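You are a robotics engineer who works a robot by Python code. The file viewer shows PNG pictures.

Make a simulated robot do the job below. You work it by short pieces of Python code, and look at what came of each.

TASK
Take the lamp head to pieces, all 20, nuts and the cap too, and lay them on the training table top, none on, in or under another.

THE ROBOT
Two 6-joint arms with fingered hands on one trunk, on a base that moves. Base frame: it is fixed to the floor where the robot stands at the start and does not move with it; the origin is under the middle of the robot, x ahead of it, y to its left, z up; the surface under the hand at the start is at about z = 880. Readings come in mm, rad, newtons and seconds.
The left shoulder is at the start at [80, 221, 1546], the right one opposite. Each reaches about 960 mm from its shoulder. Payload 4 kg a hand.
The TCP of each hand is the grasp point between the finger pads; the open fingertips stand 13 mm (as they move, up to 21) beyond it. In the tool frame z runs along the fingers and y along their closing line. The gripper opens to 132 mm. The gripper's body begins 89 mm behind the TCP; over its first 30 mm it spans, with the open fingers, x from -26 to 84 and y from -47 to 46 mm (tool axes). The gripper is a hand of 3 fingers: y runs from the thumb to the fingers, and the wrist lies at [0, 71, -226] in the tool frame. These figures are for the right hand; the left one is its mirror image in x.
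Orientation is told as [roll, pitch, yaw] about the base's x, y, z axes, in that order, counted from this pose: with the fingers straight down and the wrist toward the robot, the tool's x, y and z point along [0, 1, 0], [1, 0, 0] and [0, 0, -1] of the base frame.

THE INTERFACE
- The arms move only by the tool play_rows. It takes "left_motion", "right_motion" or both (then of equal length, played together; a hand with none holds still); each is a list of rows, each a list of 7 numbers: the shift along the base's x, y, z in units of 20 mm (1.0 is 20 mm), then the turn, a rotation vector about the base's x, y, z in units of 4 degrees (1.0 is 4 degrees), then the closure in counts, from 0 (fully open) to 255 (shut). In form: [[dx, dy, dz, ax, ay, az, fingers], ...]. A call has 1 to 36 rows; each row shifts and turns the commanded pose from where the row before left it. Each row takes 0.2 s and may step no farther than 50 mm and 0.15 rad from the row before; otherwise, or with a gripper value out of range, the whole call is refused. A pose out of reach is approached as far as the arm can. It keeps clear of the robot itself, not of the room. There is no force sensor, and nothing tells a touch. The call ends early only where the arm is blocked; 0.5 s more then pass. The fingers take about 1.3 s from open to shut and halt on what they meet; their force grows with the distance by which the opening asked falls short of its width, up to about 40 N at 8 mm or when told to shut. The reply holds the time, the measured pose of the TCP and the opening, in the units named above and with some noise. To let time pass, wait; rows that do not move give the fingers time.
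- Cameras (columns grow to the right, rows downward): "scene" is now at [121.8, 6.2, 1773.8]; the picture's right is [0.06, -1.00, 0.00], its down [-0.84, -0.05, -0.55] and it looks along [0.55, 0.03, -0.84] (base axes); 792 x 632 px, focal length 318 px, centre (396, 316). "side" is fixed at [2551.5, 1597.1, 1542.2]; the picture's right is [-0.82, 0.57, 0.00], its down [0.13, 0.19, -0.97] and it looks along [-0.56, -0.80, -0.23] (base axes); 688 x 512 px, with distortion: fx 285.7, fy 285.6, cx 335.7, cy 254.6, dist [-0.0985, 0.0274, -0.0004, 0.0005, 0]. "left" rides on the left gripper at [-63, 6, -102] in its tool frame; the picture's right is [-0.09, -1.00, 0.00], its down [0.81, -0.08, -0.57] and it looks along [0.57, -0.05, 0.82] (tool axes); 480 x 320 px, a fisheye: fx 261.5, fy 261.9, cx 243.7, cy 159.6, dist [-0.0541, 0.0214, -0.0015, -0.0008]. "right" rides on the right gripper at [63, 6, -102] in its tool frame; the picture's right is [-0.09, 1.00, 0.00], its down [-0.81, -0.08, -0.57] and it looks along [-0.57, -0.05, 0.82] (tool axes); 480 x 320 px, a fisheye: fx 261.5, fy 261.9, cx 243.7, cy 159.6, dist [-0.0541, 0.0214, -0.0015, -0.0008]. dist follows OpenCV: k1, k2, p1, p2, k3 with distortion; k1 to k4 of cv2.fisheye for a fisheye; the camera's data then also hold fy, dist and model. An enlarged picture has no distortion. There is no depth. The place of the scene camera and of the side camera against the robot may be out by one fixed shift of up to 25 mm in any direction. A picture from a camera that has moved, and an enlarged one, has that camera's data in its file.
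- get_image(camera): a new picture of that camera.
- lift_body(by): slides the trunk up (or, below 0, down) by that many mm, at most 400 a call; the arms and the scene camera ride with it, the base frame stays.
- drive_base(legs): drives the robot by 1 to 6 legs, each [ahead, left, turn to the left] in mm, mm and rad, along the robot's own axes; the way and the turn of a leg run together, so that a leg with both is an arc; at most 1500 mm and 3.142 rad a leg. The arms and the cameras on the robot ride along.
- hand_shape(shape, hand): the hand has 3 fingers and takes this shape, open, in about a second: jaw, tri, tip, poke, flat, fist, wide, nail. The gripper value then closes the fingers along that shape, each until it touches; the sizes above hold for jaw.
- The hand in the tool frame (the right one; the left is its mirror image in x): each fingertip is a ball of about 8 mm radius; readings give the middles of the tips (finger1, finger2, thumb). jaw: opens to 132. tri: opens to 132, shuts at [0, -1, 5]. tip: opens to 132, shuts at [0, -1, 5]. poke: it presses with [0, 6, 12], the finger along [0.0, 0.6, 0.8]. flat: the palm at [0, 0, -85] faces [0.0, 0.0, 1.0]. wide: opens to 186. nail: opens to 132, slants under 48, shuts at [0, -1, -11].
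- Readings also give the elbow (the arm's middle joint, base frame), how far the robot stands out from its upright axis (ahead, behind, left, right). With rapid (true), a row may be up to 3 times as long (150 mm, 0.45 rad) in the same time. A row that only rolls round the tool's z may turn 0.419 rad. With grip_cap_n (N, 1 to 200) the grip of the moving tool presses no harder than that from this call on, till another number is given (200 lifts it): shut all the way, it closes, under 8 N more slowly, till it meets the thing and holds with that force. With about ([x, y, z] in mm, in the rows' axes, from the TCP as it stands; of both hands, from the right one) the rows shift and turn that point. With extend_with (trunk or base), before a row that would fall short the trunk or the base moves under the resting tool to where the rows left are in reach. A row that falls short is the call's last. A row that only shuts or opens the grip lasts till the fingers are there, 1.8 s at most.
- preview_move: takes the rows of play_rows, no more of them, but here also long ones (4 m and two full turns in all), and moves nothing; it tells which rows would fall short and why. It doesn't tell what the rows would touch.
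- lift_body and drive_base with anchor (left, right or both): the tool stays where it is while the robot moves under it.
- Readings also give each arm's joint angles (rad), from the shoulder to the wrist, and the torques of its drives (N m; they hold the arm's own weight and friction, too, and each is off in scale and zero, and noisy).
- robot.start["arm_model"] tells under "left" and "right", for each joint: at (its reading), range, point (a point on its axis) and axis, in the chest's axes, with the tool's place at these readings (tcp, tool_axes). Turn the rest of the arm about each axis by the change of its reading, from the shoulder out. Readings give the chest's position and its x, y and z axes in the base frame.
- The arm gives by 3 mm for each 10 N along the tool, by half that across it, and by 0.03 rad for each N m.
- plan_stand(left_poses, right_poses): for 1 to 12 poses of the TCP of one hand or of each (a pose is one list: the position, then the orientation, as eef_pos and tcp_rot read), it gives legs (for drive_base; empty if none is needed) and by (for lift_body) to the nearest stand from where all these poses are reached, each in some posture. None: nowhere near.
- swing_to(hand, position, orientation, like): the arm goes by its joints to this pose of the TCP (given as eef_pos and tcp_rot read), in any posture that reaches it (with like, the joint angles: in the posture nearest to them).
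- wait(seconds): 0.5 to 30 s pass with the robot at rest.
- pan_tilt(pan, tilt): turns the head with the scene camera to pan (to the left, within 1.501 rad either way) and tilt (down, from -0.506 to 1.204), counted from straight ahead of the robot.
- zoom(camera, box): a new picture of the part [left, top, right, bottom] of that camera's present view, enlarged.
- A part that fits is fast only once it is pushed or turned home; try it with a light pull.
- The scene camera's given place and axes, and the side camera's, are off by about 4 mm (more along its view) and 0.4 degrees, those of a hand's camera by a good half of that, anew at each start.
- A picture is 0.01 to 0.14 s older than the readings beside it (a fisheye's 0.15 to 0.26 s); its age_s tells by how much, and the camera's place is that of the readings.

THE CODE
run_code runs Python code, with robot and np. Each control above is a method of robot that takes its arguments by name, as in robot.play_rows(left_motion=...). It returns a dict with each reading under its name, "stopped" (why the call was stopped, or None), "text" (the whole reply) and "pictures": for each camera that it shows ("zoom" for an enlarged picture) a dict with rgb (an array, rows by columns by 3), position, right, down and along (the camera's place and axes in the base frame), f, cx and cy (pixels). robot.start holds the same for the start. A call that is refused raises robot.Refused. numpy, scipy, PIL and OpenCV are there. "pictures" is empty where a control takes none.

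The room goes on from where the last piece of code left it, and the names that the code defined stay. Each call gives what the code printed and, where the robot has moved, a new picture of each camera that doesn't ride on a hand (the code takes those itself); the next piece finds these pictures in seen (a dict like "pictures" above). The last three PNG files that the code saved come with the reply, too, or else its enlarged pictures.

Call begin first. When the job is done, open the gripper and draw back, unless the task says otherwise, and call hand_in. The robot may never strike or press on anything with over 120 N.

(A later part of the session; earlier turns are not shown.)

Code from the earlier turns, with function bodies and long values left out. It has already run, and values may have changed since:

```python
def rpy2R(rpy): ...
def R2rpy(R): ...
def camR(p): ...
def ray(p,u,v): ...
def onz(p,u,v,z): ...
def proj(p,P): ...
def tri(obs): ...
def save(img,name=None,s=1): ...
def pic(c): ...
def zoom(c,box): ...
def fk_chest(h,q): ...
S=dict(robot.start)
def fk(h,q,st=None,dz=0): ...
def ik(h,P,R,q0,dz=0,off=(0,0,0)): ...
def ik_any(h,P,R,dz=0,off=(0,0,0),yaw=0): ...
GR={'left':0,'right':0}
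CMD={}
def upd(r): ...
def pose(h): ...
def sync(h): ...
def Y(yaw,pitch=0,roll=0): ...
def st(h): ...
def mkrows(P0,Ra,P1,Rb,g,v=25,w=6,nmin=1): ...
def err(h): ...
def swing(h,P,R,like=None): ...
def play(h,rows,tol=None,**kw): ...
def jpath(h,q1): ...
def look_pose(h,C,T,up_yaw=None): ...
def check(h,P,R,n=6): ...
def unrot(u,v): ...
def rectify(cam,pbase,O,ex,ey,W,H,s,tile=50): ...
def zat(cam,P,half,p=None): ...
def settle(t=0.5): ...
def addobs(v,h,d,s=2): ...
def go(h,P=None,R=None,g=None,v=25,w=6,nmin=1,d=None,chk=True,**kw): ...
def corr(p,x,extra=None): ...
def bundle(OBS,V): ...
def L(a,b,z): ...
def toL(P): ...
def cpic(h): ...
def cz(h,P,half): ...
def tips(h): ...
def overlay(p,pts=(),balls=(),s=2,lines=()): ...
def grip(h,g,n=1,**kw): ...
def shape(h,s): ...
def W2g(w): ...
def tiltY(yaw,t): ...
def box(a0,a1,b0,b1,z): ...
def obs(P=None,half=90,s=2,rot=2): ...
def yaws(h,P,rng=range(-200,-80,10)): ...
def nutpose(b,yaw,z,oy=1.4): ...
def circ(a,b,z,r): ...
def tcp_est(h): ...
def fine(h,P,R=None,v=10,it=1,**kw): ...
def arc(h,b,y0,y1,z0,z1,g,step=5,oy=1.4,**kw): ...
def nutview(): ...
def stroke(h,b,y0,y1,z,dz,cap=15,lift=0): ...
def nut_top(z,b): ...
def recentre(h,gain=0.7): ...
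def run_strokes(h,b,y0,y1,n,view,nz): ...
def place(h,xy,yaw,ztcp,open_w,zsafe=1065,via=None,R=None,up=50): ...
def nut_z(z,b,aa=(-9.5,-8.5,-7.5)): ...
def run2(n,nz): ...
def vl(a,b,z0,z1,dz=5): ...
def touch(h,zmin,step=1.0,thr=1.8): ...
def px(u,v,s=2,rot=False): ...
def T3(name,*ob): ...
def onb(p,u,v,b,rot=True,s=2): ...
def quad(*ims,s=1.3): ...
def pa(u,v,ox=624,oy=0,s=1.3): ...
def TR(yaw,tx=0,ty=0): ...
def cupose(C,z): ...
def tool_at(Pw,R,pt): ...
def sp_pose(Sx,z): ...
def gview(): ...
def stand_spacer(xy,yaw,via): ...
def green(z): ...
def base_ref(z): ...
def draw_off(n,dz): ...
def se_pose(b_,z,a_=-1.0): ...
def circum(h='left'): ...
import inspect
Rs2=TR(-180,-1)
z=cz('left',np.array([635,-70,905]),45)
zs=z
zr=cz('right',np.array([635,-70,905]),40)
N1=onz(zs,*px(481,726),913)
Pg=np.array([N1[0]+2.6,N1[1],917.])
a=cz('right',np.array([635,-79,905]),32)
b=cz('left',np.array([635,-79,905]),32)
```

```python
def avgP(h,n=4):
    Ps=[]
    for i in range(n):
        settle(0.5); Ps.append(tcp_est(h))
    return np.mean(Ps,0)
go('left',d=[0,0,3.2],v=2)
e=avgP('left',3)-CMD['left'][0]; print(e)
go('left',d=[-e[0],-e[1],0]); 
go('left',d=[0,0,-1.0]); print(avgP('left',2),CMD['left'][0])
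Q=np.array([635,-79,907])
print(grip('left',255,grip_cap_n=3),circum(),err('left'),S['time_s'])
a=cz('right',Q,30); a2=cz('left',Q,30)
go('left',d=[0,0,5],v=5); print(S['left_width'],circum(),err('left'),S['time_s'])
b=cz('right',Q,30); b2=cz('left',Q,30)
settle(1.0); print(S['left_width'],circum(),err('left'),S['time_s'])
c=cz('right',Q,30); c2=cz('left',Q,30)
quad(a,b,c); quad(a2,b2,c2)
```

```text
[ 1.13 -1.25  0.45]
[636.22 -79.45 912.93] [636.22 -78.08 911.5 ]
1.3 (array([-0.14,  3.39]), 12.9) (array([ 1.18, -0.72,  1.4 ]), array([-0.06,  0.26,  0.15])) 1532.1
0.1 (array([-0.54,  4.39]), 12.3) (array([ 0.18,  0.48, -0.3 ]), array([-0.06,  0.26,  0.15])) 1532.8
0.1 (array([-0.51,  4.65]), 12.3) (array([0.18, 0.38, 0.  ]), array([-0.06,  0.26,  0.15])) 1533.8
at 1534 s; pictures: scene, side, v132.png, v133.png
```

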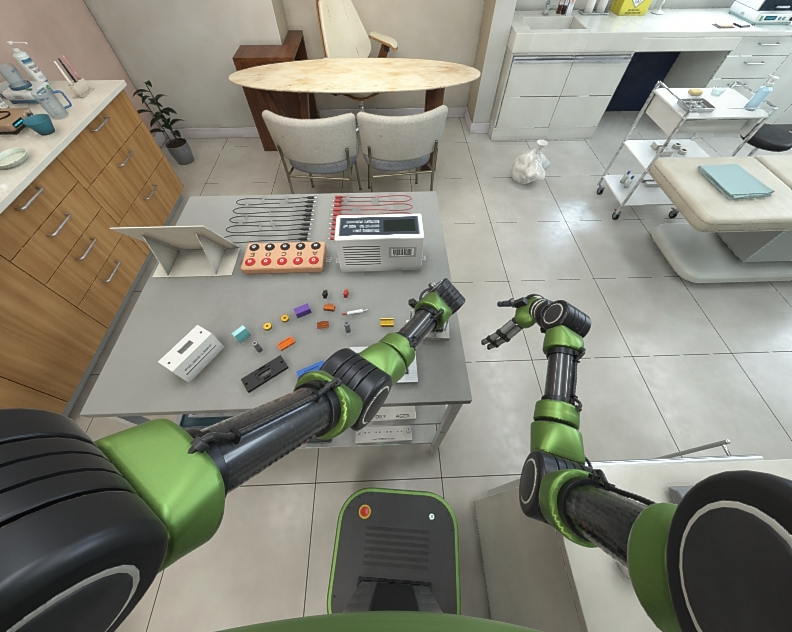

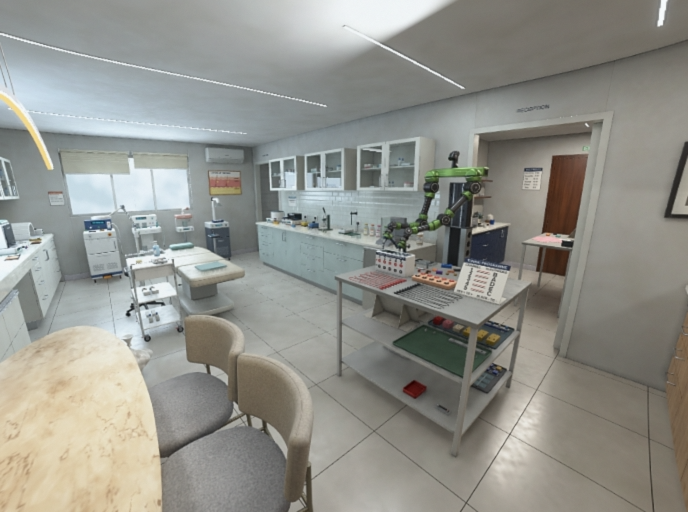

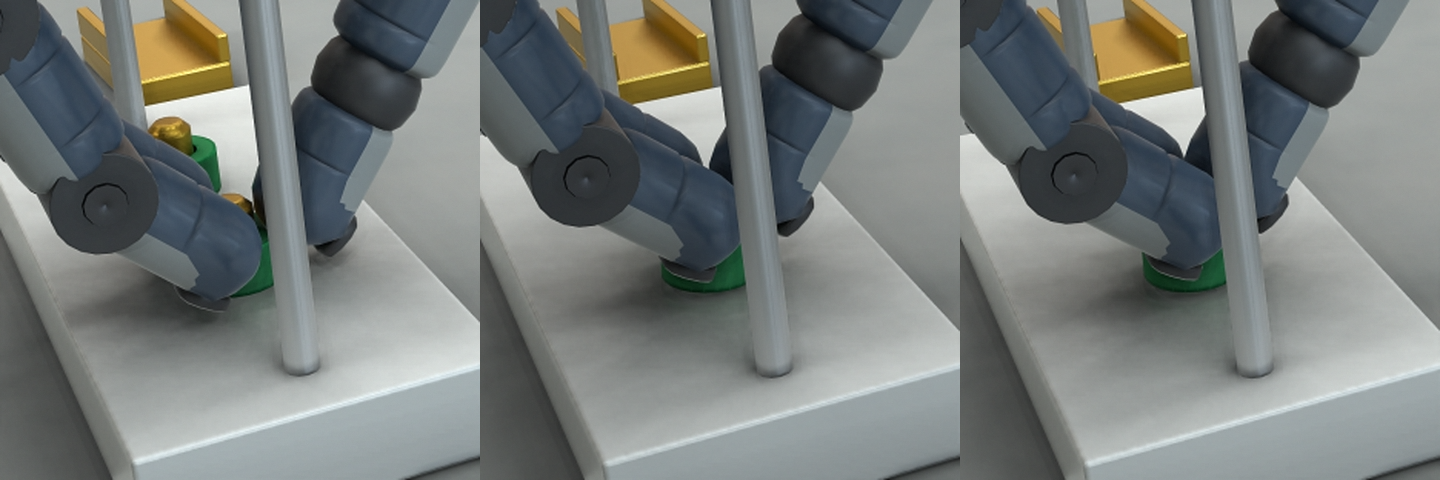

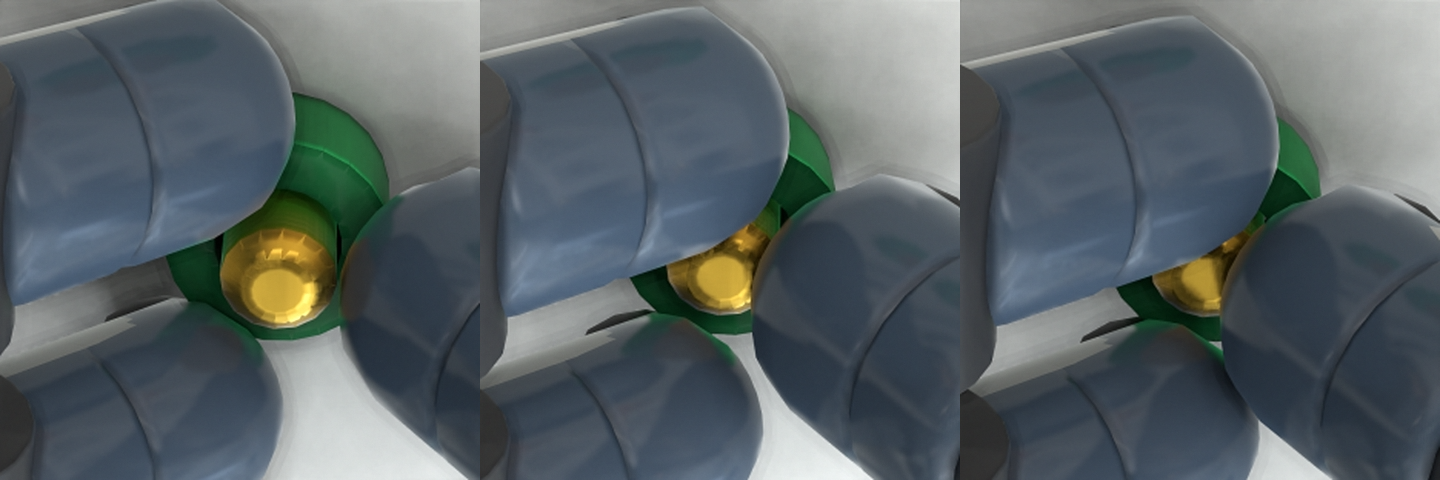

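```python
def reads(n=3):
    out=[]
    for i in range(n):
        play('left',[[0,0,0,0,0,0,GR['left']]]); out.append((S['time_s'],S['left_width'],circum()[1]))
    return out
grip('left',W2g(18),grip_cap_n=5)
fine('left',[637.0,-79.3,916],Rs2,v=4,it=2)
e=avgP('left',3)-np.array([637.0,-79.3,916]); print(e)
go('left',d=[-e[0],-e[1],-e[2]-7.3],v=2); settle(); print(tcp_est('left'),np.round(S['left_fingertips'],1).tolist())
a=cz('right',Q,30); a2=cz('left',Q,30)
print(grip('left',255,grip_cap_n=5),circum(),tcp_est('left'),np.round(S['left_fingertips'],1).tolist(),S['time_s'])
b=cz('right',Q,30); b2=cz('left',Q,30)
go('left',d=[0,0,7],v=8); 
c=cz('right',Q,30); print(S['left_width'],circum(),err('left'),S['time_s']); c2=cz('left',Q,30)
print(reads())
quad(a,b,c); quad(a2,b2,c2)
```

```text
[-0.79  0.52  1.07]
[637.57 -79.29 910.16] [[-11.6, 17.1, 5.3], [12.3, 17.5, 4.7], [-0.3, -17.7, 3.2]]
3.5 (array([-2.37,  3.87]), 15.3) [638.36 -79.75 911.65] [[-12.0, 15.7, 4.8], [12.1, 8.7, 6.7], [0.0, -11.2, 4.8]] 1541.5
5.5 (array([-1.56,  3.13]), 14.2) (array([-0.59, -0.88, -0.23]), array([-0.06,  0.2 ,  0.21])) 1542.3
[(1542.5, 5.5, 14.2), (1542.8, 5.8, 14.2), (1543.1, 5.8, 14.2)]
at 1543 s; pictures: scene, side, v134.png, v135.png
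```

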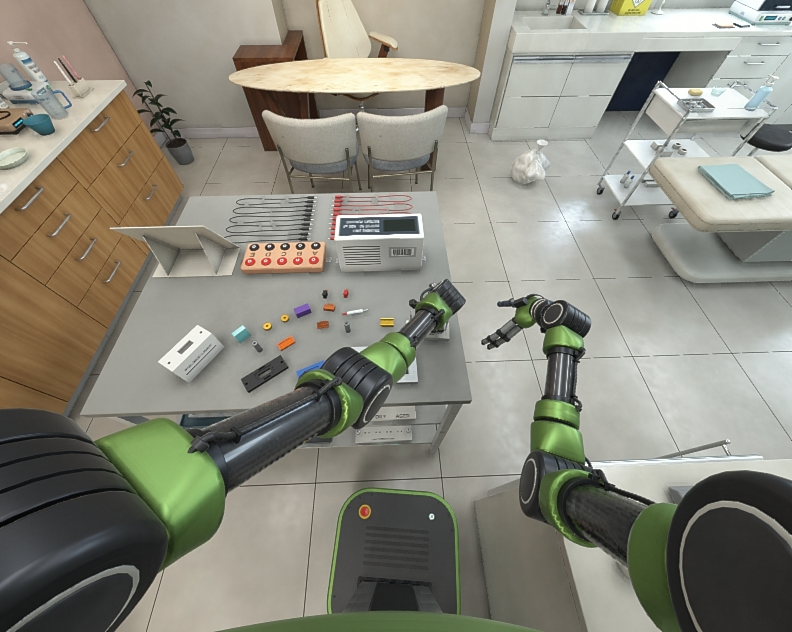

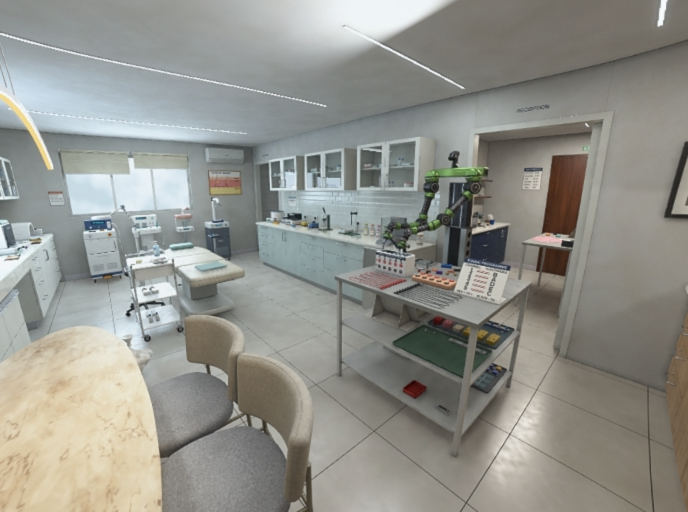

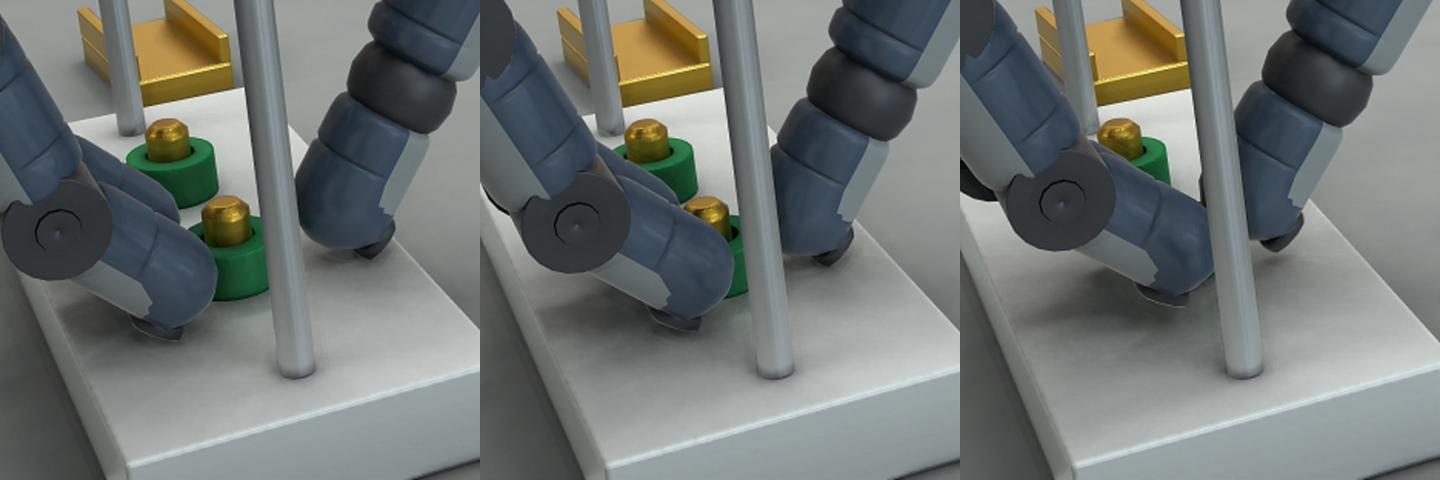

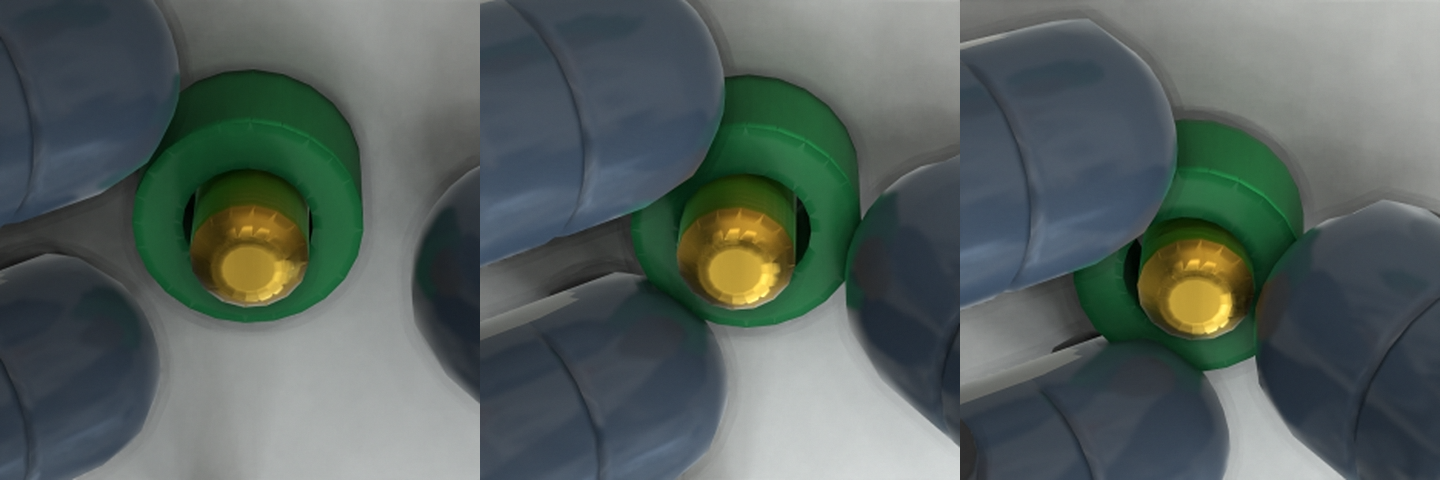

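```python
print(reads(1))
if circum()[1]>13.3:
    go('left',d=[0,0,17],v=6); print(S['left_width'],circum())
    a=cz('right',Q+[0,0,10],35); a2=cz('left',Q+[0,0,15],35)
    if circum()[1]>13.3:
        go('left',[535,-82,CMD['left'][0][2]],v=20); print(S['left_width'],circum())
        go('left',[535,-88,902],v=10); print(S['left_width'],circum())
        b=cz('right',np.array([533,-88,890]),35); b2=cz('left',np.array([533,-88,893]),35)
        quad(a,a2,b,b2)
    else: quad(a,a2)
st('left')
```

```text
[(1543.4, 5.8, 14.2)]
5.8 (array([-1.56,  3.13]), 14.2)
0.2 (array([0.01, 7.99]), 13.0)
0.2 (array([-0.05,  9.65]), 13.0)
left pos [534.8 -87.3 901.5] rpy [   0.06   -1.2  -179.79] w 0.2 q [-0.67  0.33  0.    1.15 -0.49 -0.97 -2.29] t 1547.4
at 1550 s; pictures: scene, side, v136.png
```

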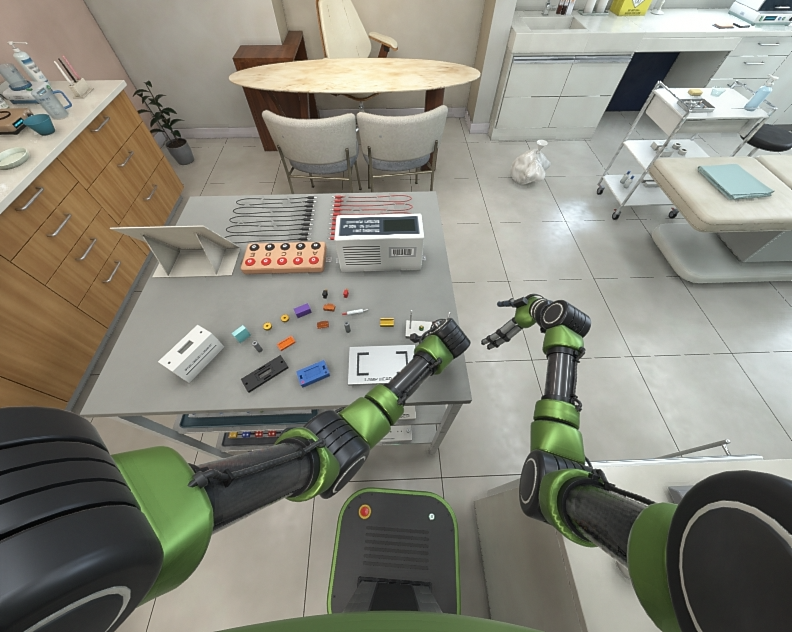

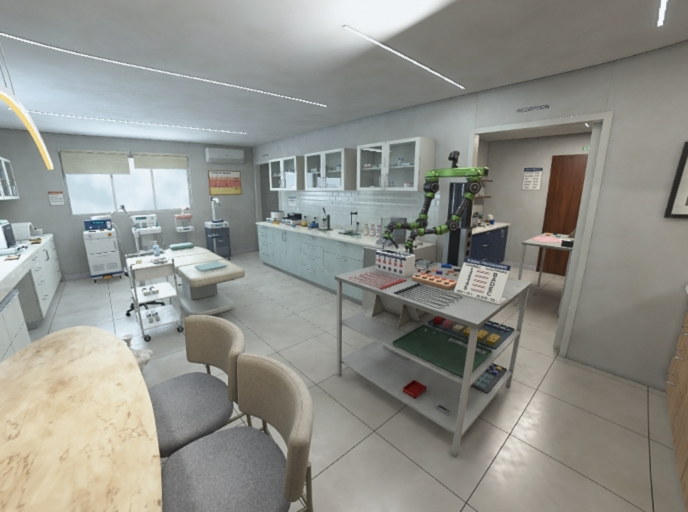

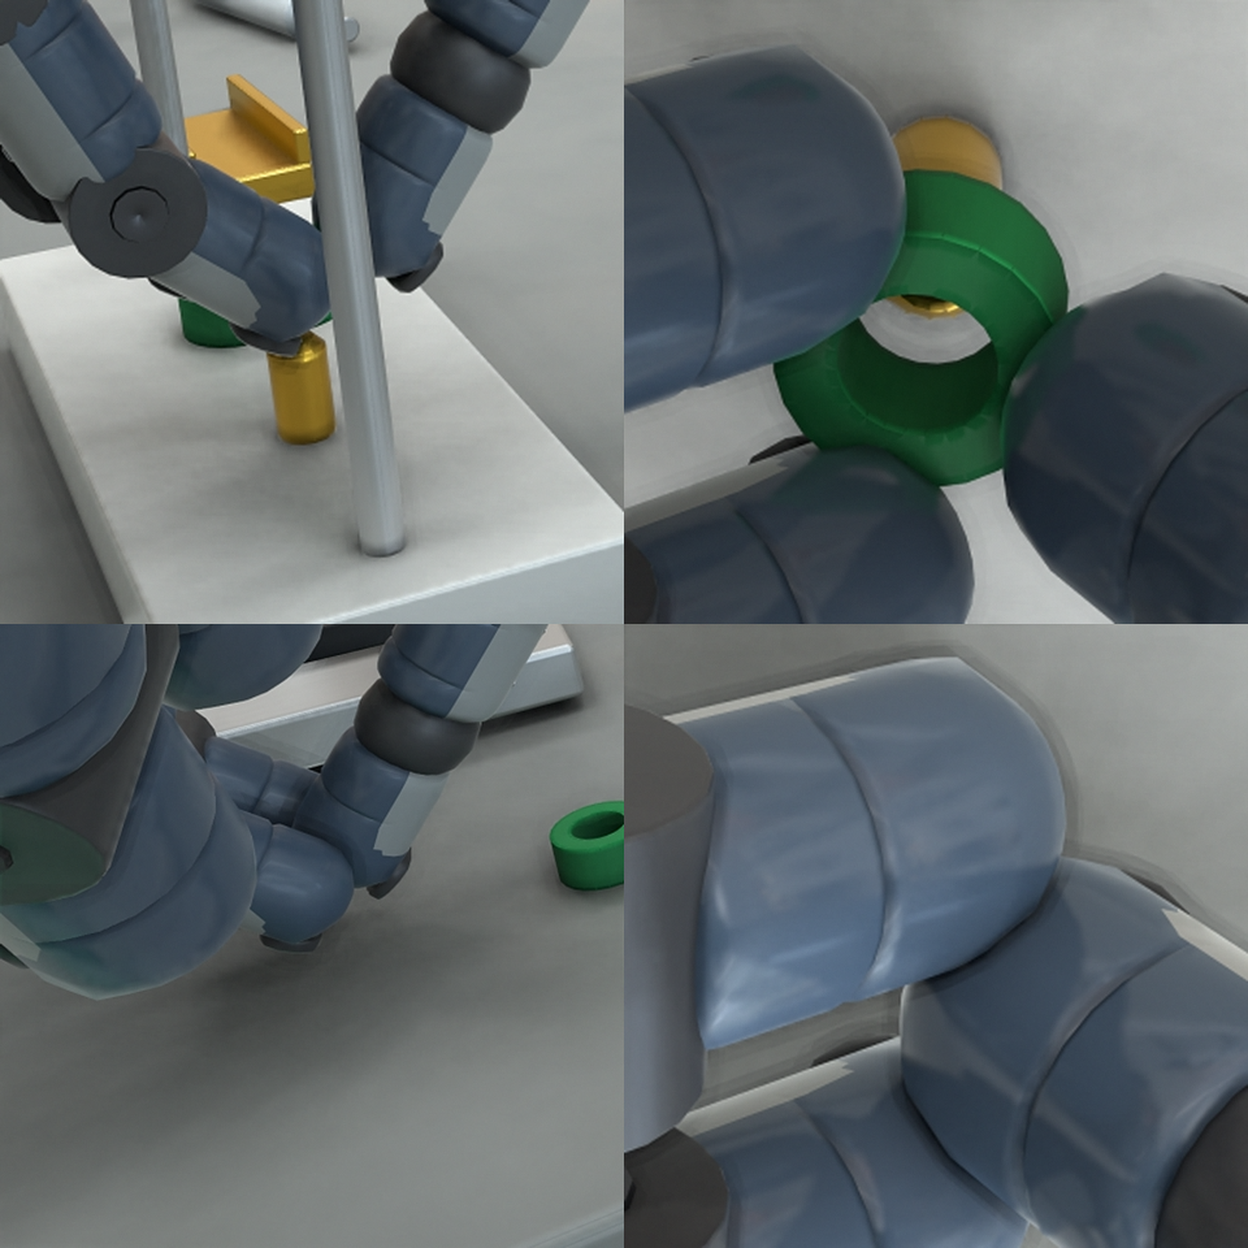

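```python
go('left',[540,-85,950],g=W2g(60),v=15)
settle()
z=cz('left',np.array([585,-70,885]),80); zs=z
save(z,s=2)
obs(np.array([600,-70,895]),70)
```

```text
at 1554 s; pictures: scene, side, v137.png, v138.png
```

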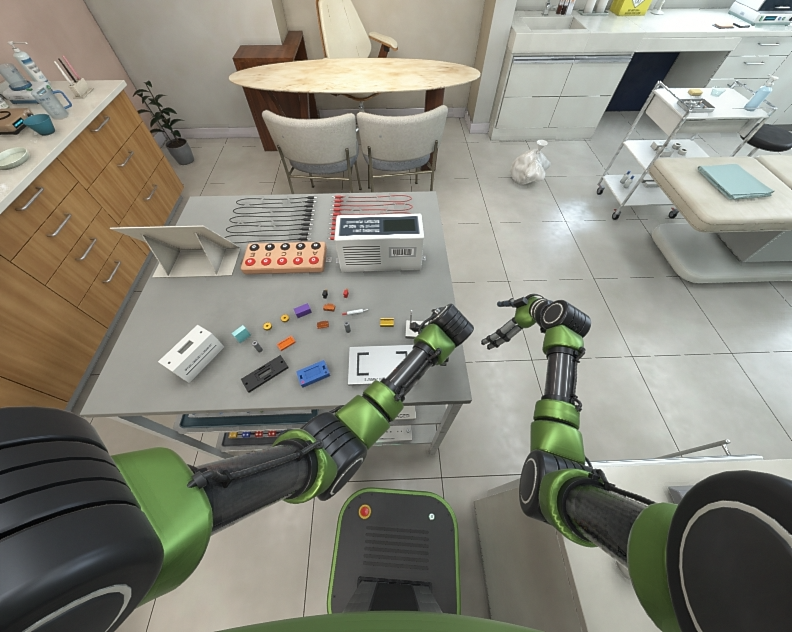

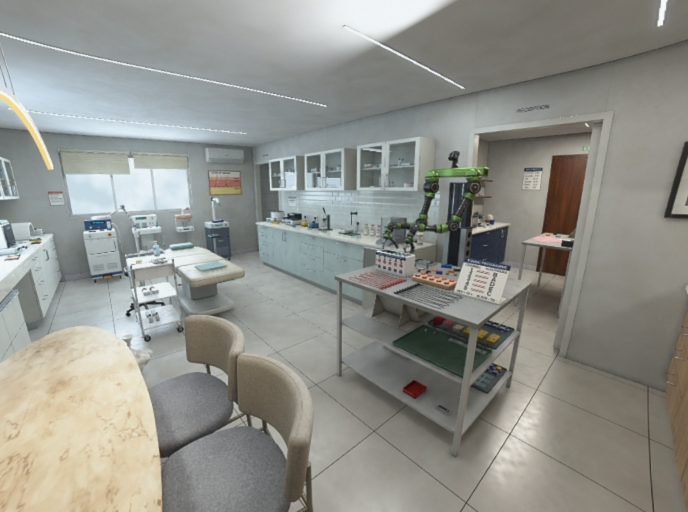

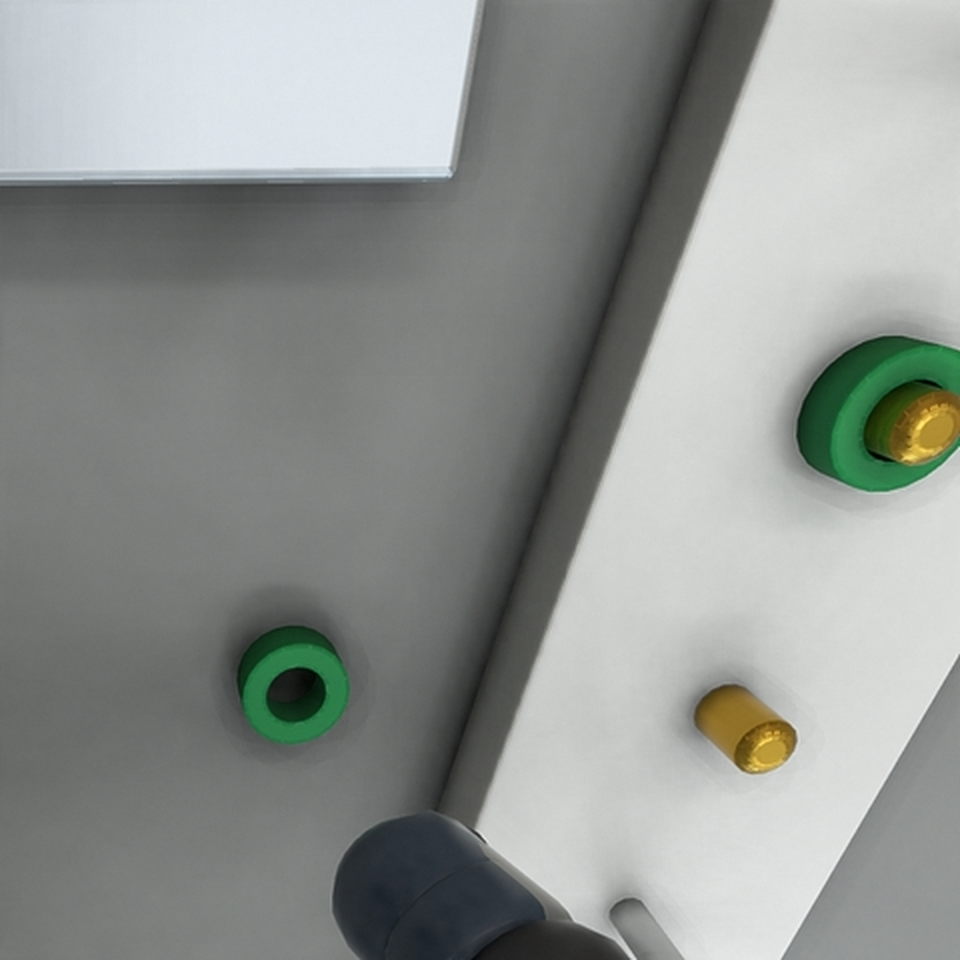

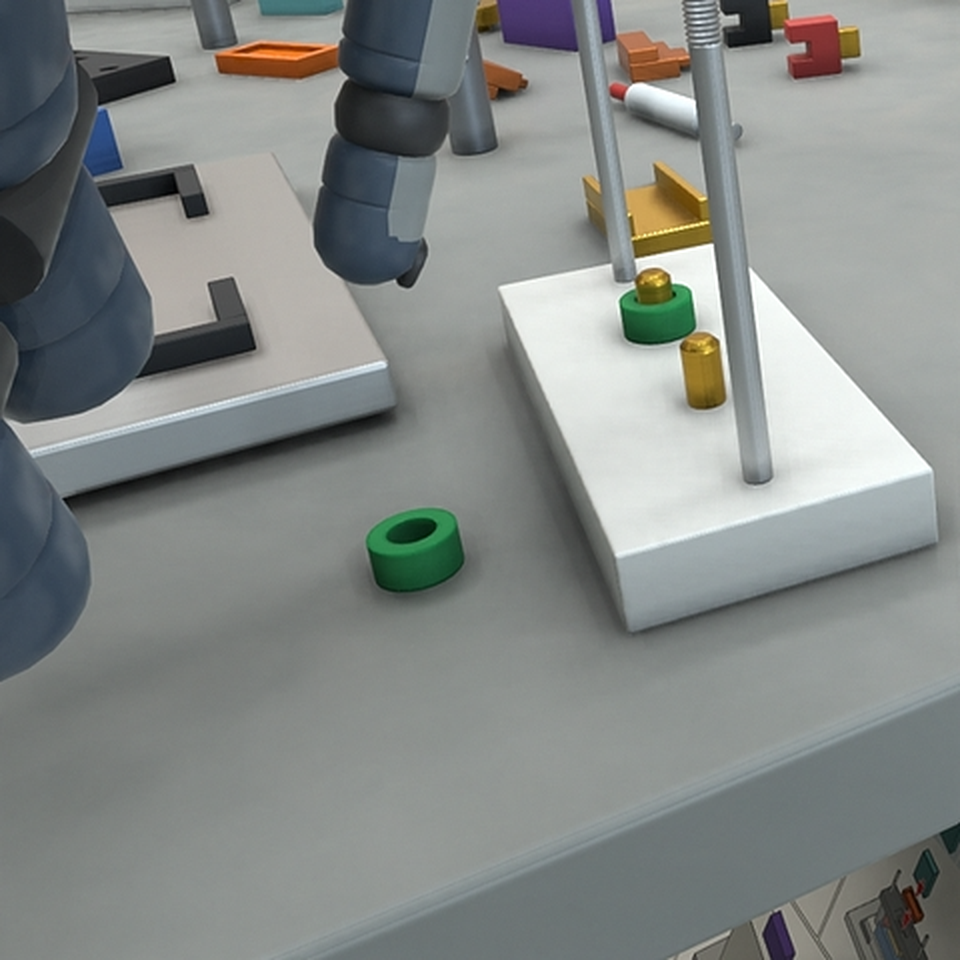

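```python
S1=onz(zs,*px(296,693),888.5); print(S1, 'base edge',onz(zs,*px(480,825),897.5),onz(zs,*px(760,40),897.5),'jig corner',onz(zs,*px(455,170),896))
print(yaws('left',[S1[0],S1[1],895],range(-220,-80,5)),yaws('left',[500,-95,880],range(-220,-80,5)))
R1=TR(-145,-1)
P1=tool_at([S1[0],S1[1],895],R1,[0,2.6,0]); print(P1)
go('right',d=[-60,-20,0],v=20)
go('left',P1+[0,0,45],R1,g=W2g(14),v=12)
fine('left',P1+[0,0,14],R1,v=8,it=2)
e=avgP('left',3)-(P1+[0,0,14]); print(e)
go('left',d=-e+[0,0,-9],v=3); settle()
Q1=np.array([S1[0],S1[1],890])
quad(cz('right',Q1,45),cz('left',Q1,45),s=1.6); print(tips('left'))
```

```text
[574.3  -86.21 888.5 ] base edge [ 604.64 -100.99  897.5 ] [605.01  -6.08 897.5 ] jig corner [576.82 -20.07 896.  ]
(-205, -125) (-210, -90)
[576.43 -84.72 894.95]
[ 0.33  0.01  0.    1.68  0.47 -0.97 -3.  ] right hand would fall short: row 2 (row 2: joint 6 at its end (1 is at the shoulder); short by 33.0 mm and 0.017 rad; another posture of the arm reaches the last pose; with extend_with the robot looks for a place from which the rows are in reach)
right fingertips at the last pose, as now bent (base frame): [[483.0, -246.0, 970.0], [490.0, -227.0, 983.0], [626.0, -288.0, 977.0]]
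Traceback (most recent call last):
  File "code109", line 5, in <module>
    go('right',d=[-60,-20,0],v=20)
    ~~^^^^^^^^^^^^^^^^^^^^^^^^^^^^
  File "code15", line 22, in go
    if 'short' in t and 'no row' not in t.lower(): print(q,t); raise RuntimeError('unreachable')
                                                               ^^^^^^^^^^^^^^^^^^^^^^^^^^^^^^^^^
RuntimeError: unreachable
at 1554 s; pictures: scene, side
```

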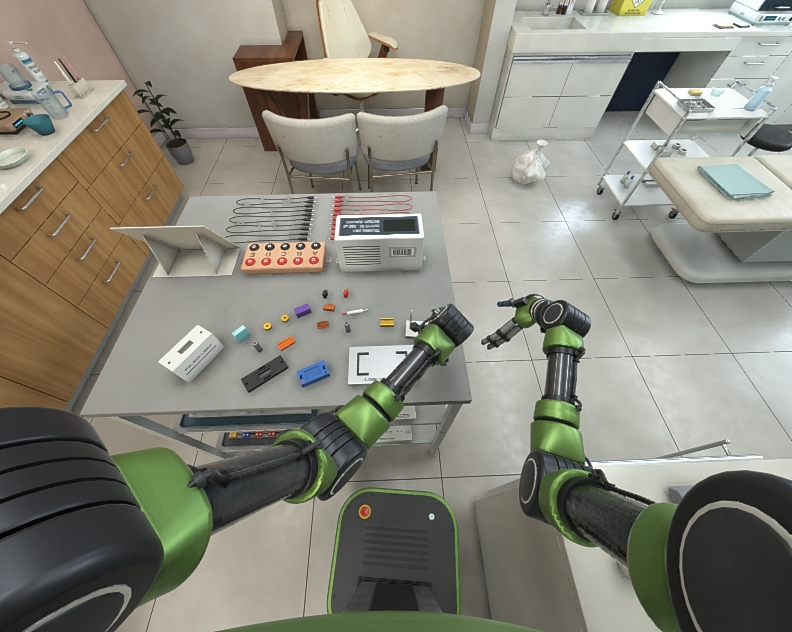

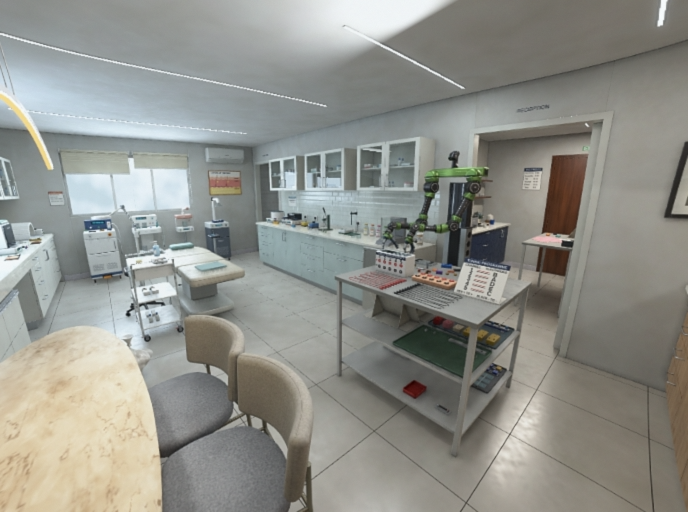

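```python
go('left',P1+[0,0,45],R1,g=W2g(14),v=12)
fine('left',P1+[0,0,14],R1,v=8,it=2)
e=avgP('left',3)-(P1+[0,0,14]); print(e)
go('left',d=-e+[0,0,-9],v=3); settle()
Q1=np.array([S1[0],S1[1],890])
quad(cz('right',Q1,45),cz('left',Q1,45),s=1.6); print(tips('left'))
```

```text
[ 0.51 -0.78  0.04]
[[ 558.06  -82.29  894.13]
 [ 572.23 -101.8   893.94]
 [ 590.29  -74.13  894.94]]
at 1562 s; pictures: scene, side, v139.png
```

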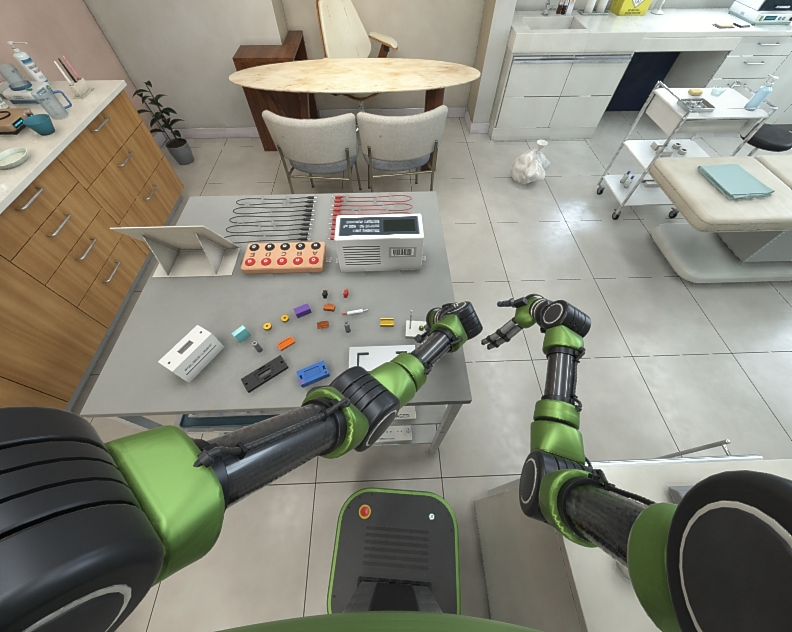

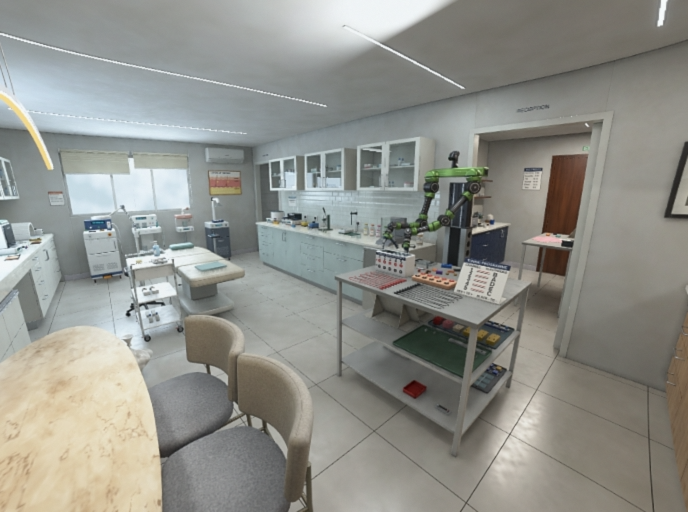

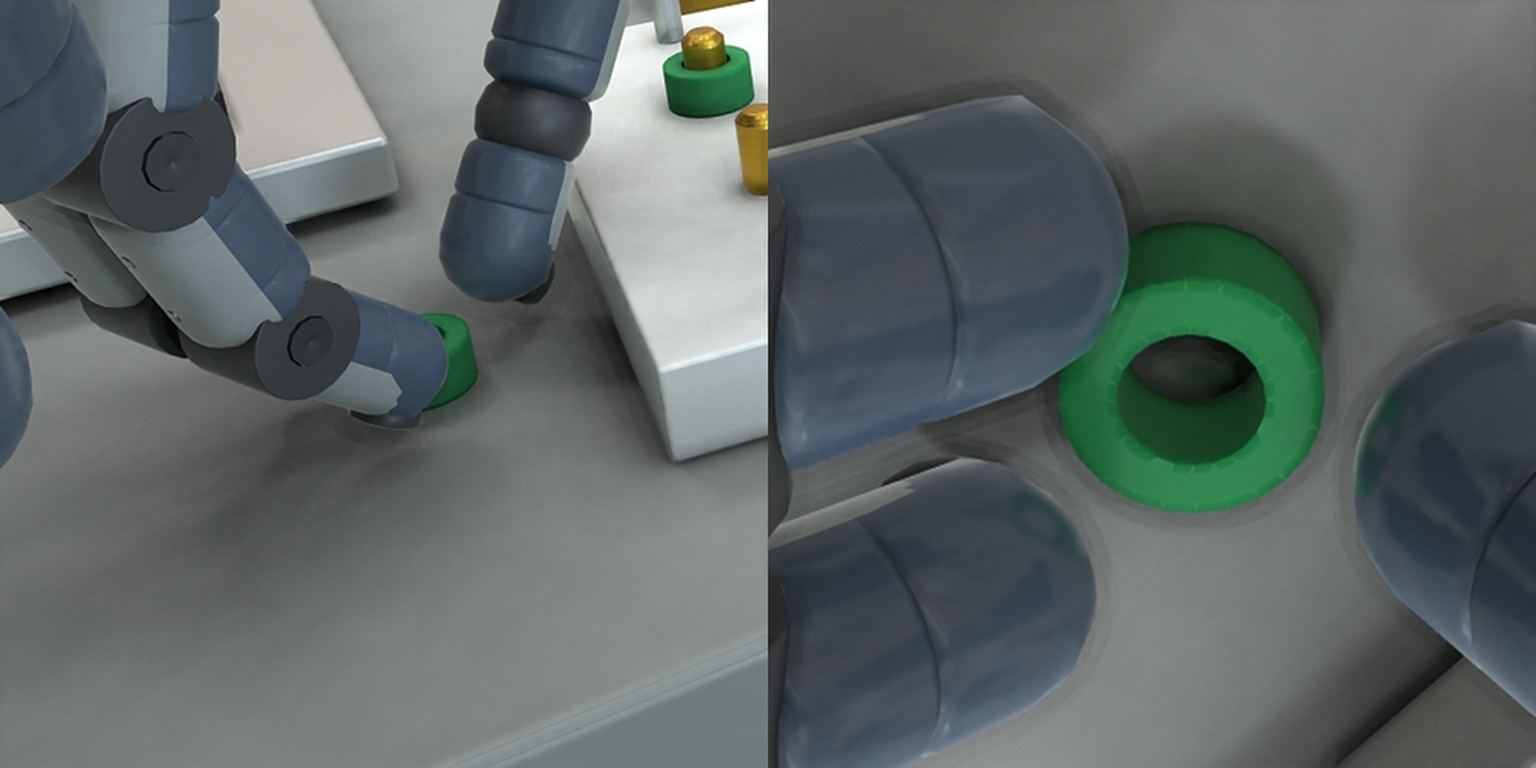

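```python
go('left',d=[0,0,-7.3],v=2); settle(); print(tcp_est('left'),CMD['left'][0])
print(grip('left',255,grip_cap_n=5),circum(),np.round(S['left_fingertips'],1).tolist(),S['time_s'])
a2=cz('left',Q1,30)
go('left',d=[0,0,6],v=8); print(S['left_width'],circum(),tcp_est('left'),S['time_s'])
b2=cz('left',Q1,30); b=cz('right',Q1,30)
for i in range(8):
    settle(0.7); print(S['time_s'],S['left_width'],circum()[1],np.round(S['left_fingertips'],1).tolist())
c2=cz('left',Q1,30); c=cz('right',Q1,30)
quad(a2,b2,c2); quad(b,c)
```

```text
[576.64 -84.18 895.2 ] [575.92 -83.94 892.62]
4.0 (array([-0.24,  2.33]), 14.4) [[-12.2, 10.4, 6.2], [12.4, 9.3, 5.0], [0.0, -12.1, 3.1]] 1564.7
4.0 (array([-0.38,  3.02]), 13.9) [576.66 -85.03 897.6 ] 1565.4
1566.1 4.0 13.9 [[-12.2, 10.4, 6.2], [12.0, 9.4, 4.9], [0.1, -10.9, 4.5]]
1566.8 4.0 13.9 [[-12.2, 10.4, 6.2], [12.0, 9.4, 4.9], [0.1, -10.9, 4.5]]
1567.5 3.9 14.0 [[-12.2, 10.4, 6.2], [12.7, 8.6, 4.9], [0.1, -10.9, 4.5]]
1568.2 4.0 14.0 [[-12.1, 10.3, 5.2], [12.7, 8.6, 4.9], [0.1, -10.9, 4.5]]
1568.9 4.0 14.0 [[-12.1, 10.3, 5.2], [12.7, 8.6, 4.9], [0.1, -10.9, 4.5]]
1569.6 4.0 14.0 [[-12.1, 10.3, 5.2], [12.7, 8.6, 4.9], [0.1, -10.9, 4.5]]
1570.3 4.0 14.0 [[-12.1, 10.3, 5.2], [12.7, 8.6, 4.9], [0.1, -10.9, 4.5]]
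1571.0 4.0 14.0 [[-12.1, 10.3, 5.2], [12.7, 8.6, 4.9], [0.1, -10.9, 4.5]]
at 1571 s; pictures: scene, side, v140.png, v141.png
```

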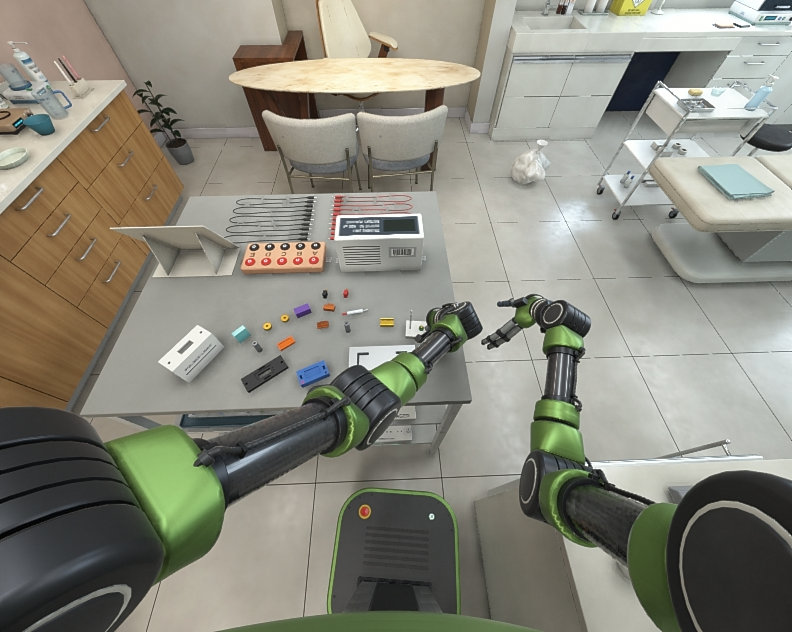

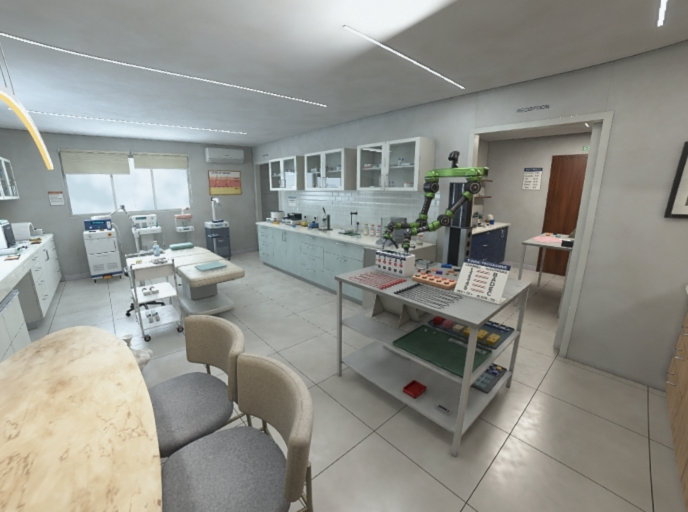

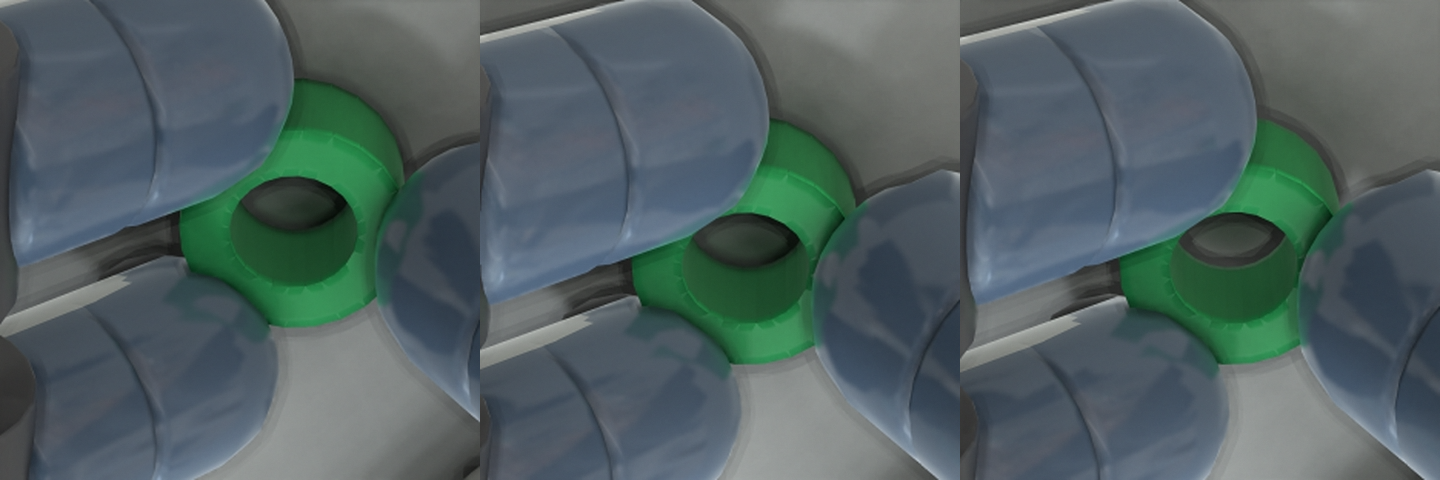

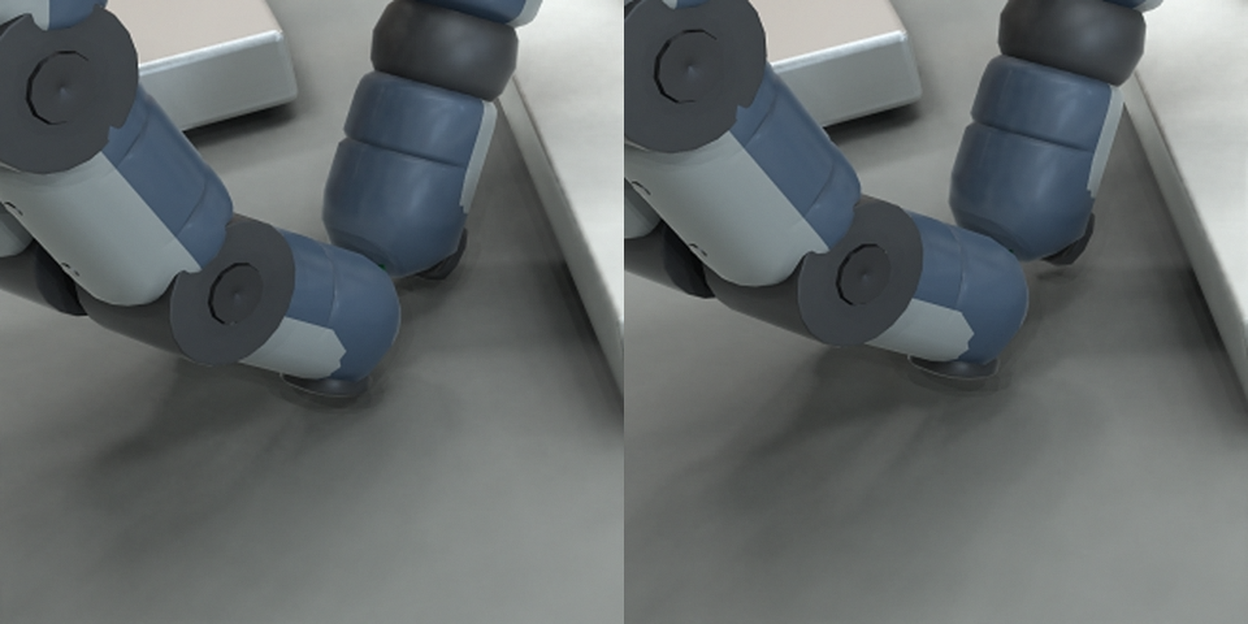

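```python
go('left',d=[0,0,1.5],v=2)
for i in range(3):
    go('left',d=[-23,-3,0],v=5); print(S['time_s'],S['left_width'],circum()[1])
    if circum()[1]<13.3: break
P_=pose('left')[0]
a=cz('left',P_+[-2,-1,-9],30); b=cz('right',P_+[-2,-1,-9],30)
quad(a,b); st('left')
```

```text
1572.8 4.0 14.0
1574.3 4.0 14.0
1575.7 0.9 12.4
left pos [507.8 -92.3 900.8] rpy [   0.17   -0.86 -145.07] w 0.9 q [-0.76  0.38  0.    1.06 -0.69 -1.34 -1.64] t 1575.7
at 1576 s; pictures: scene, side, v142.png
```

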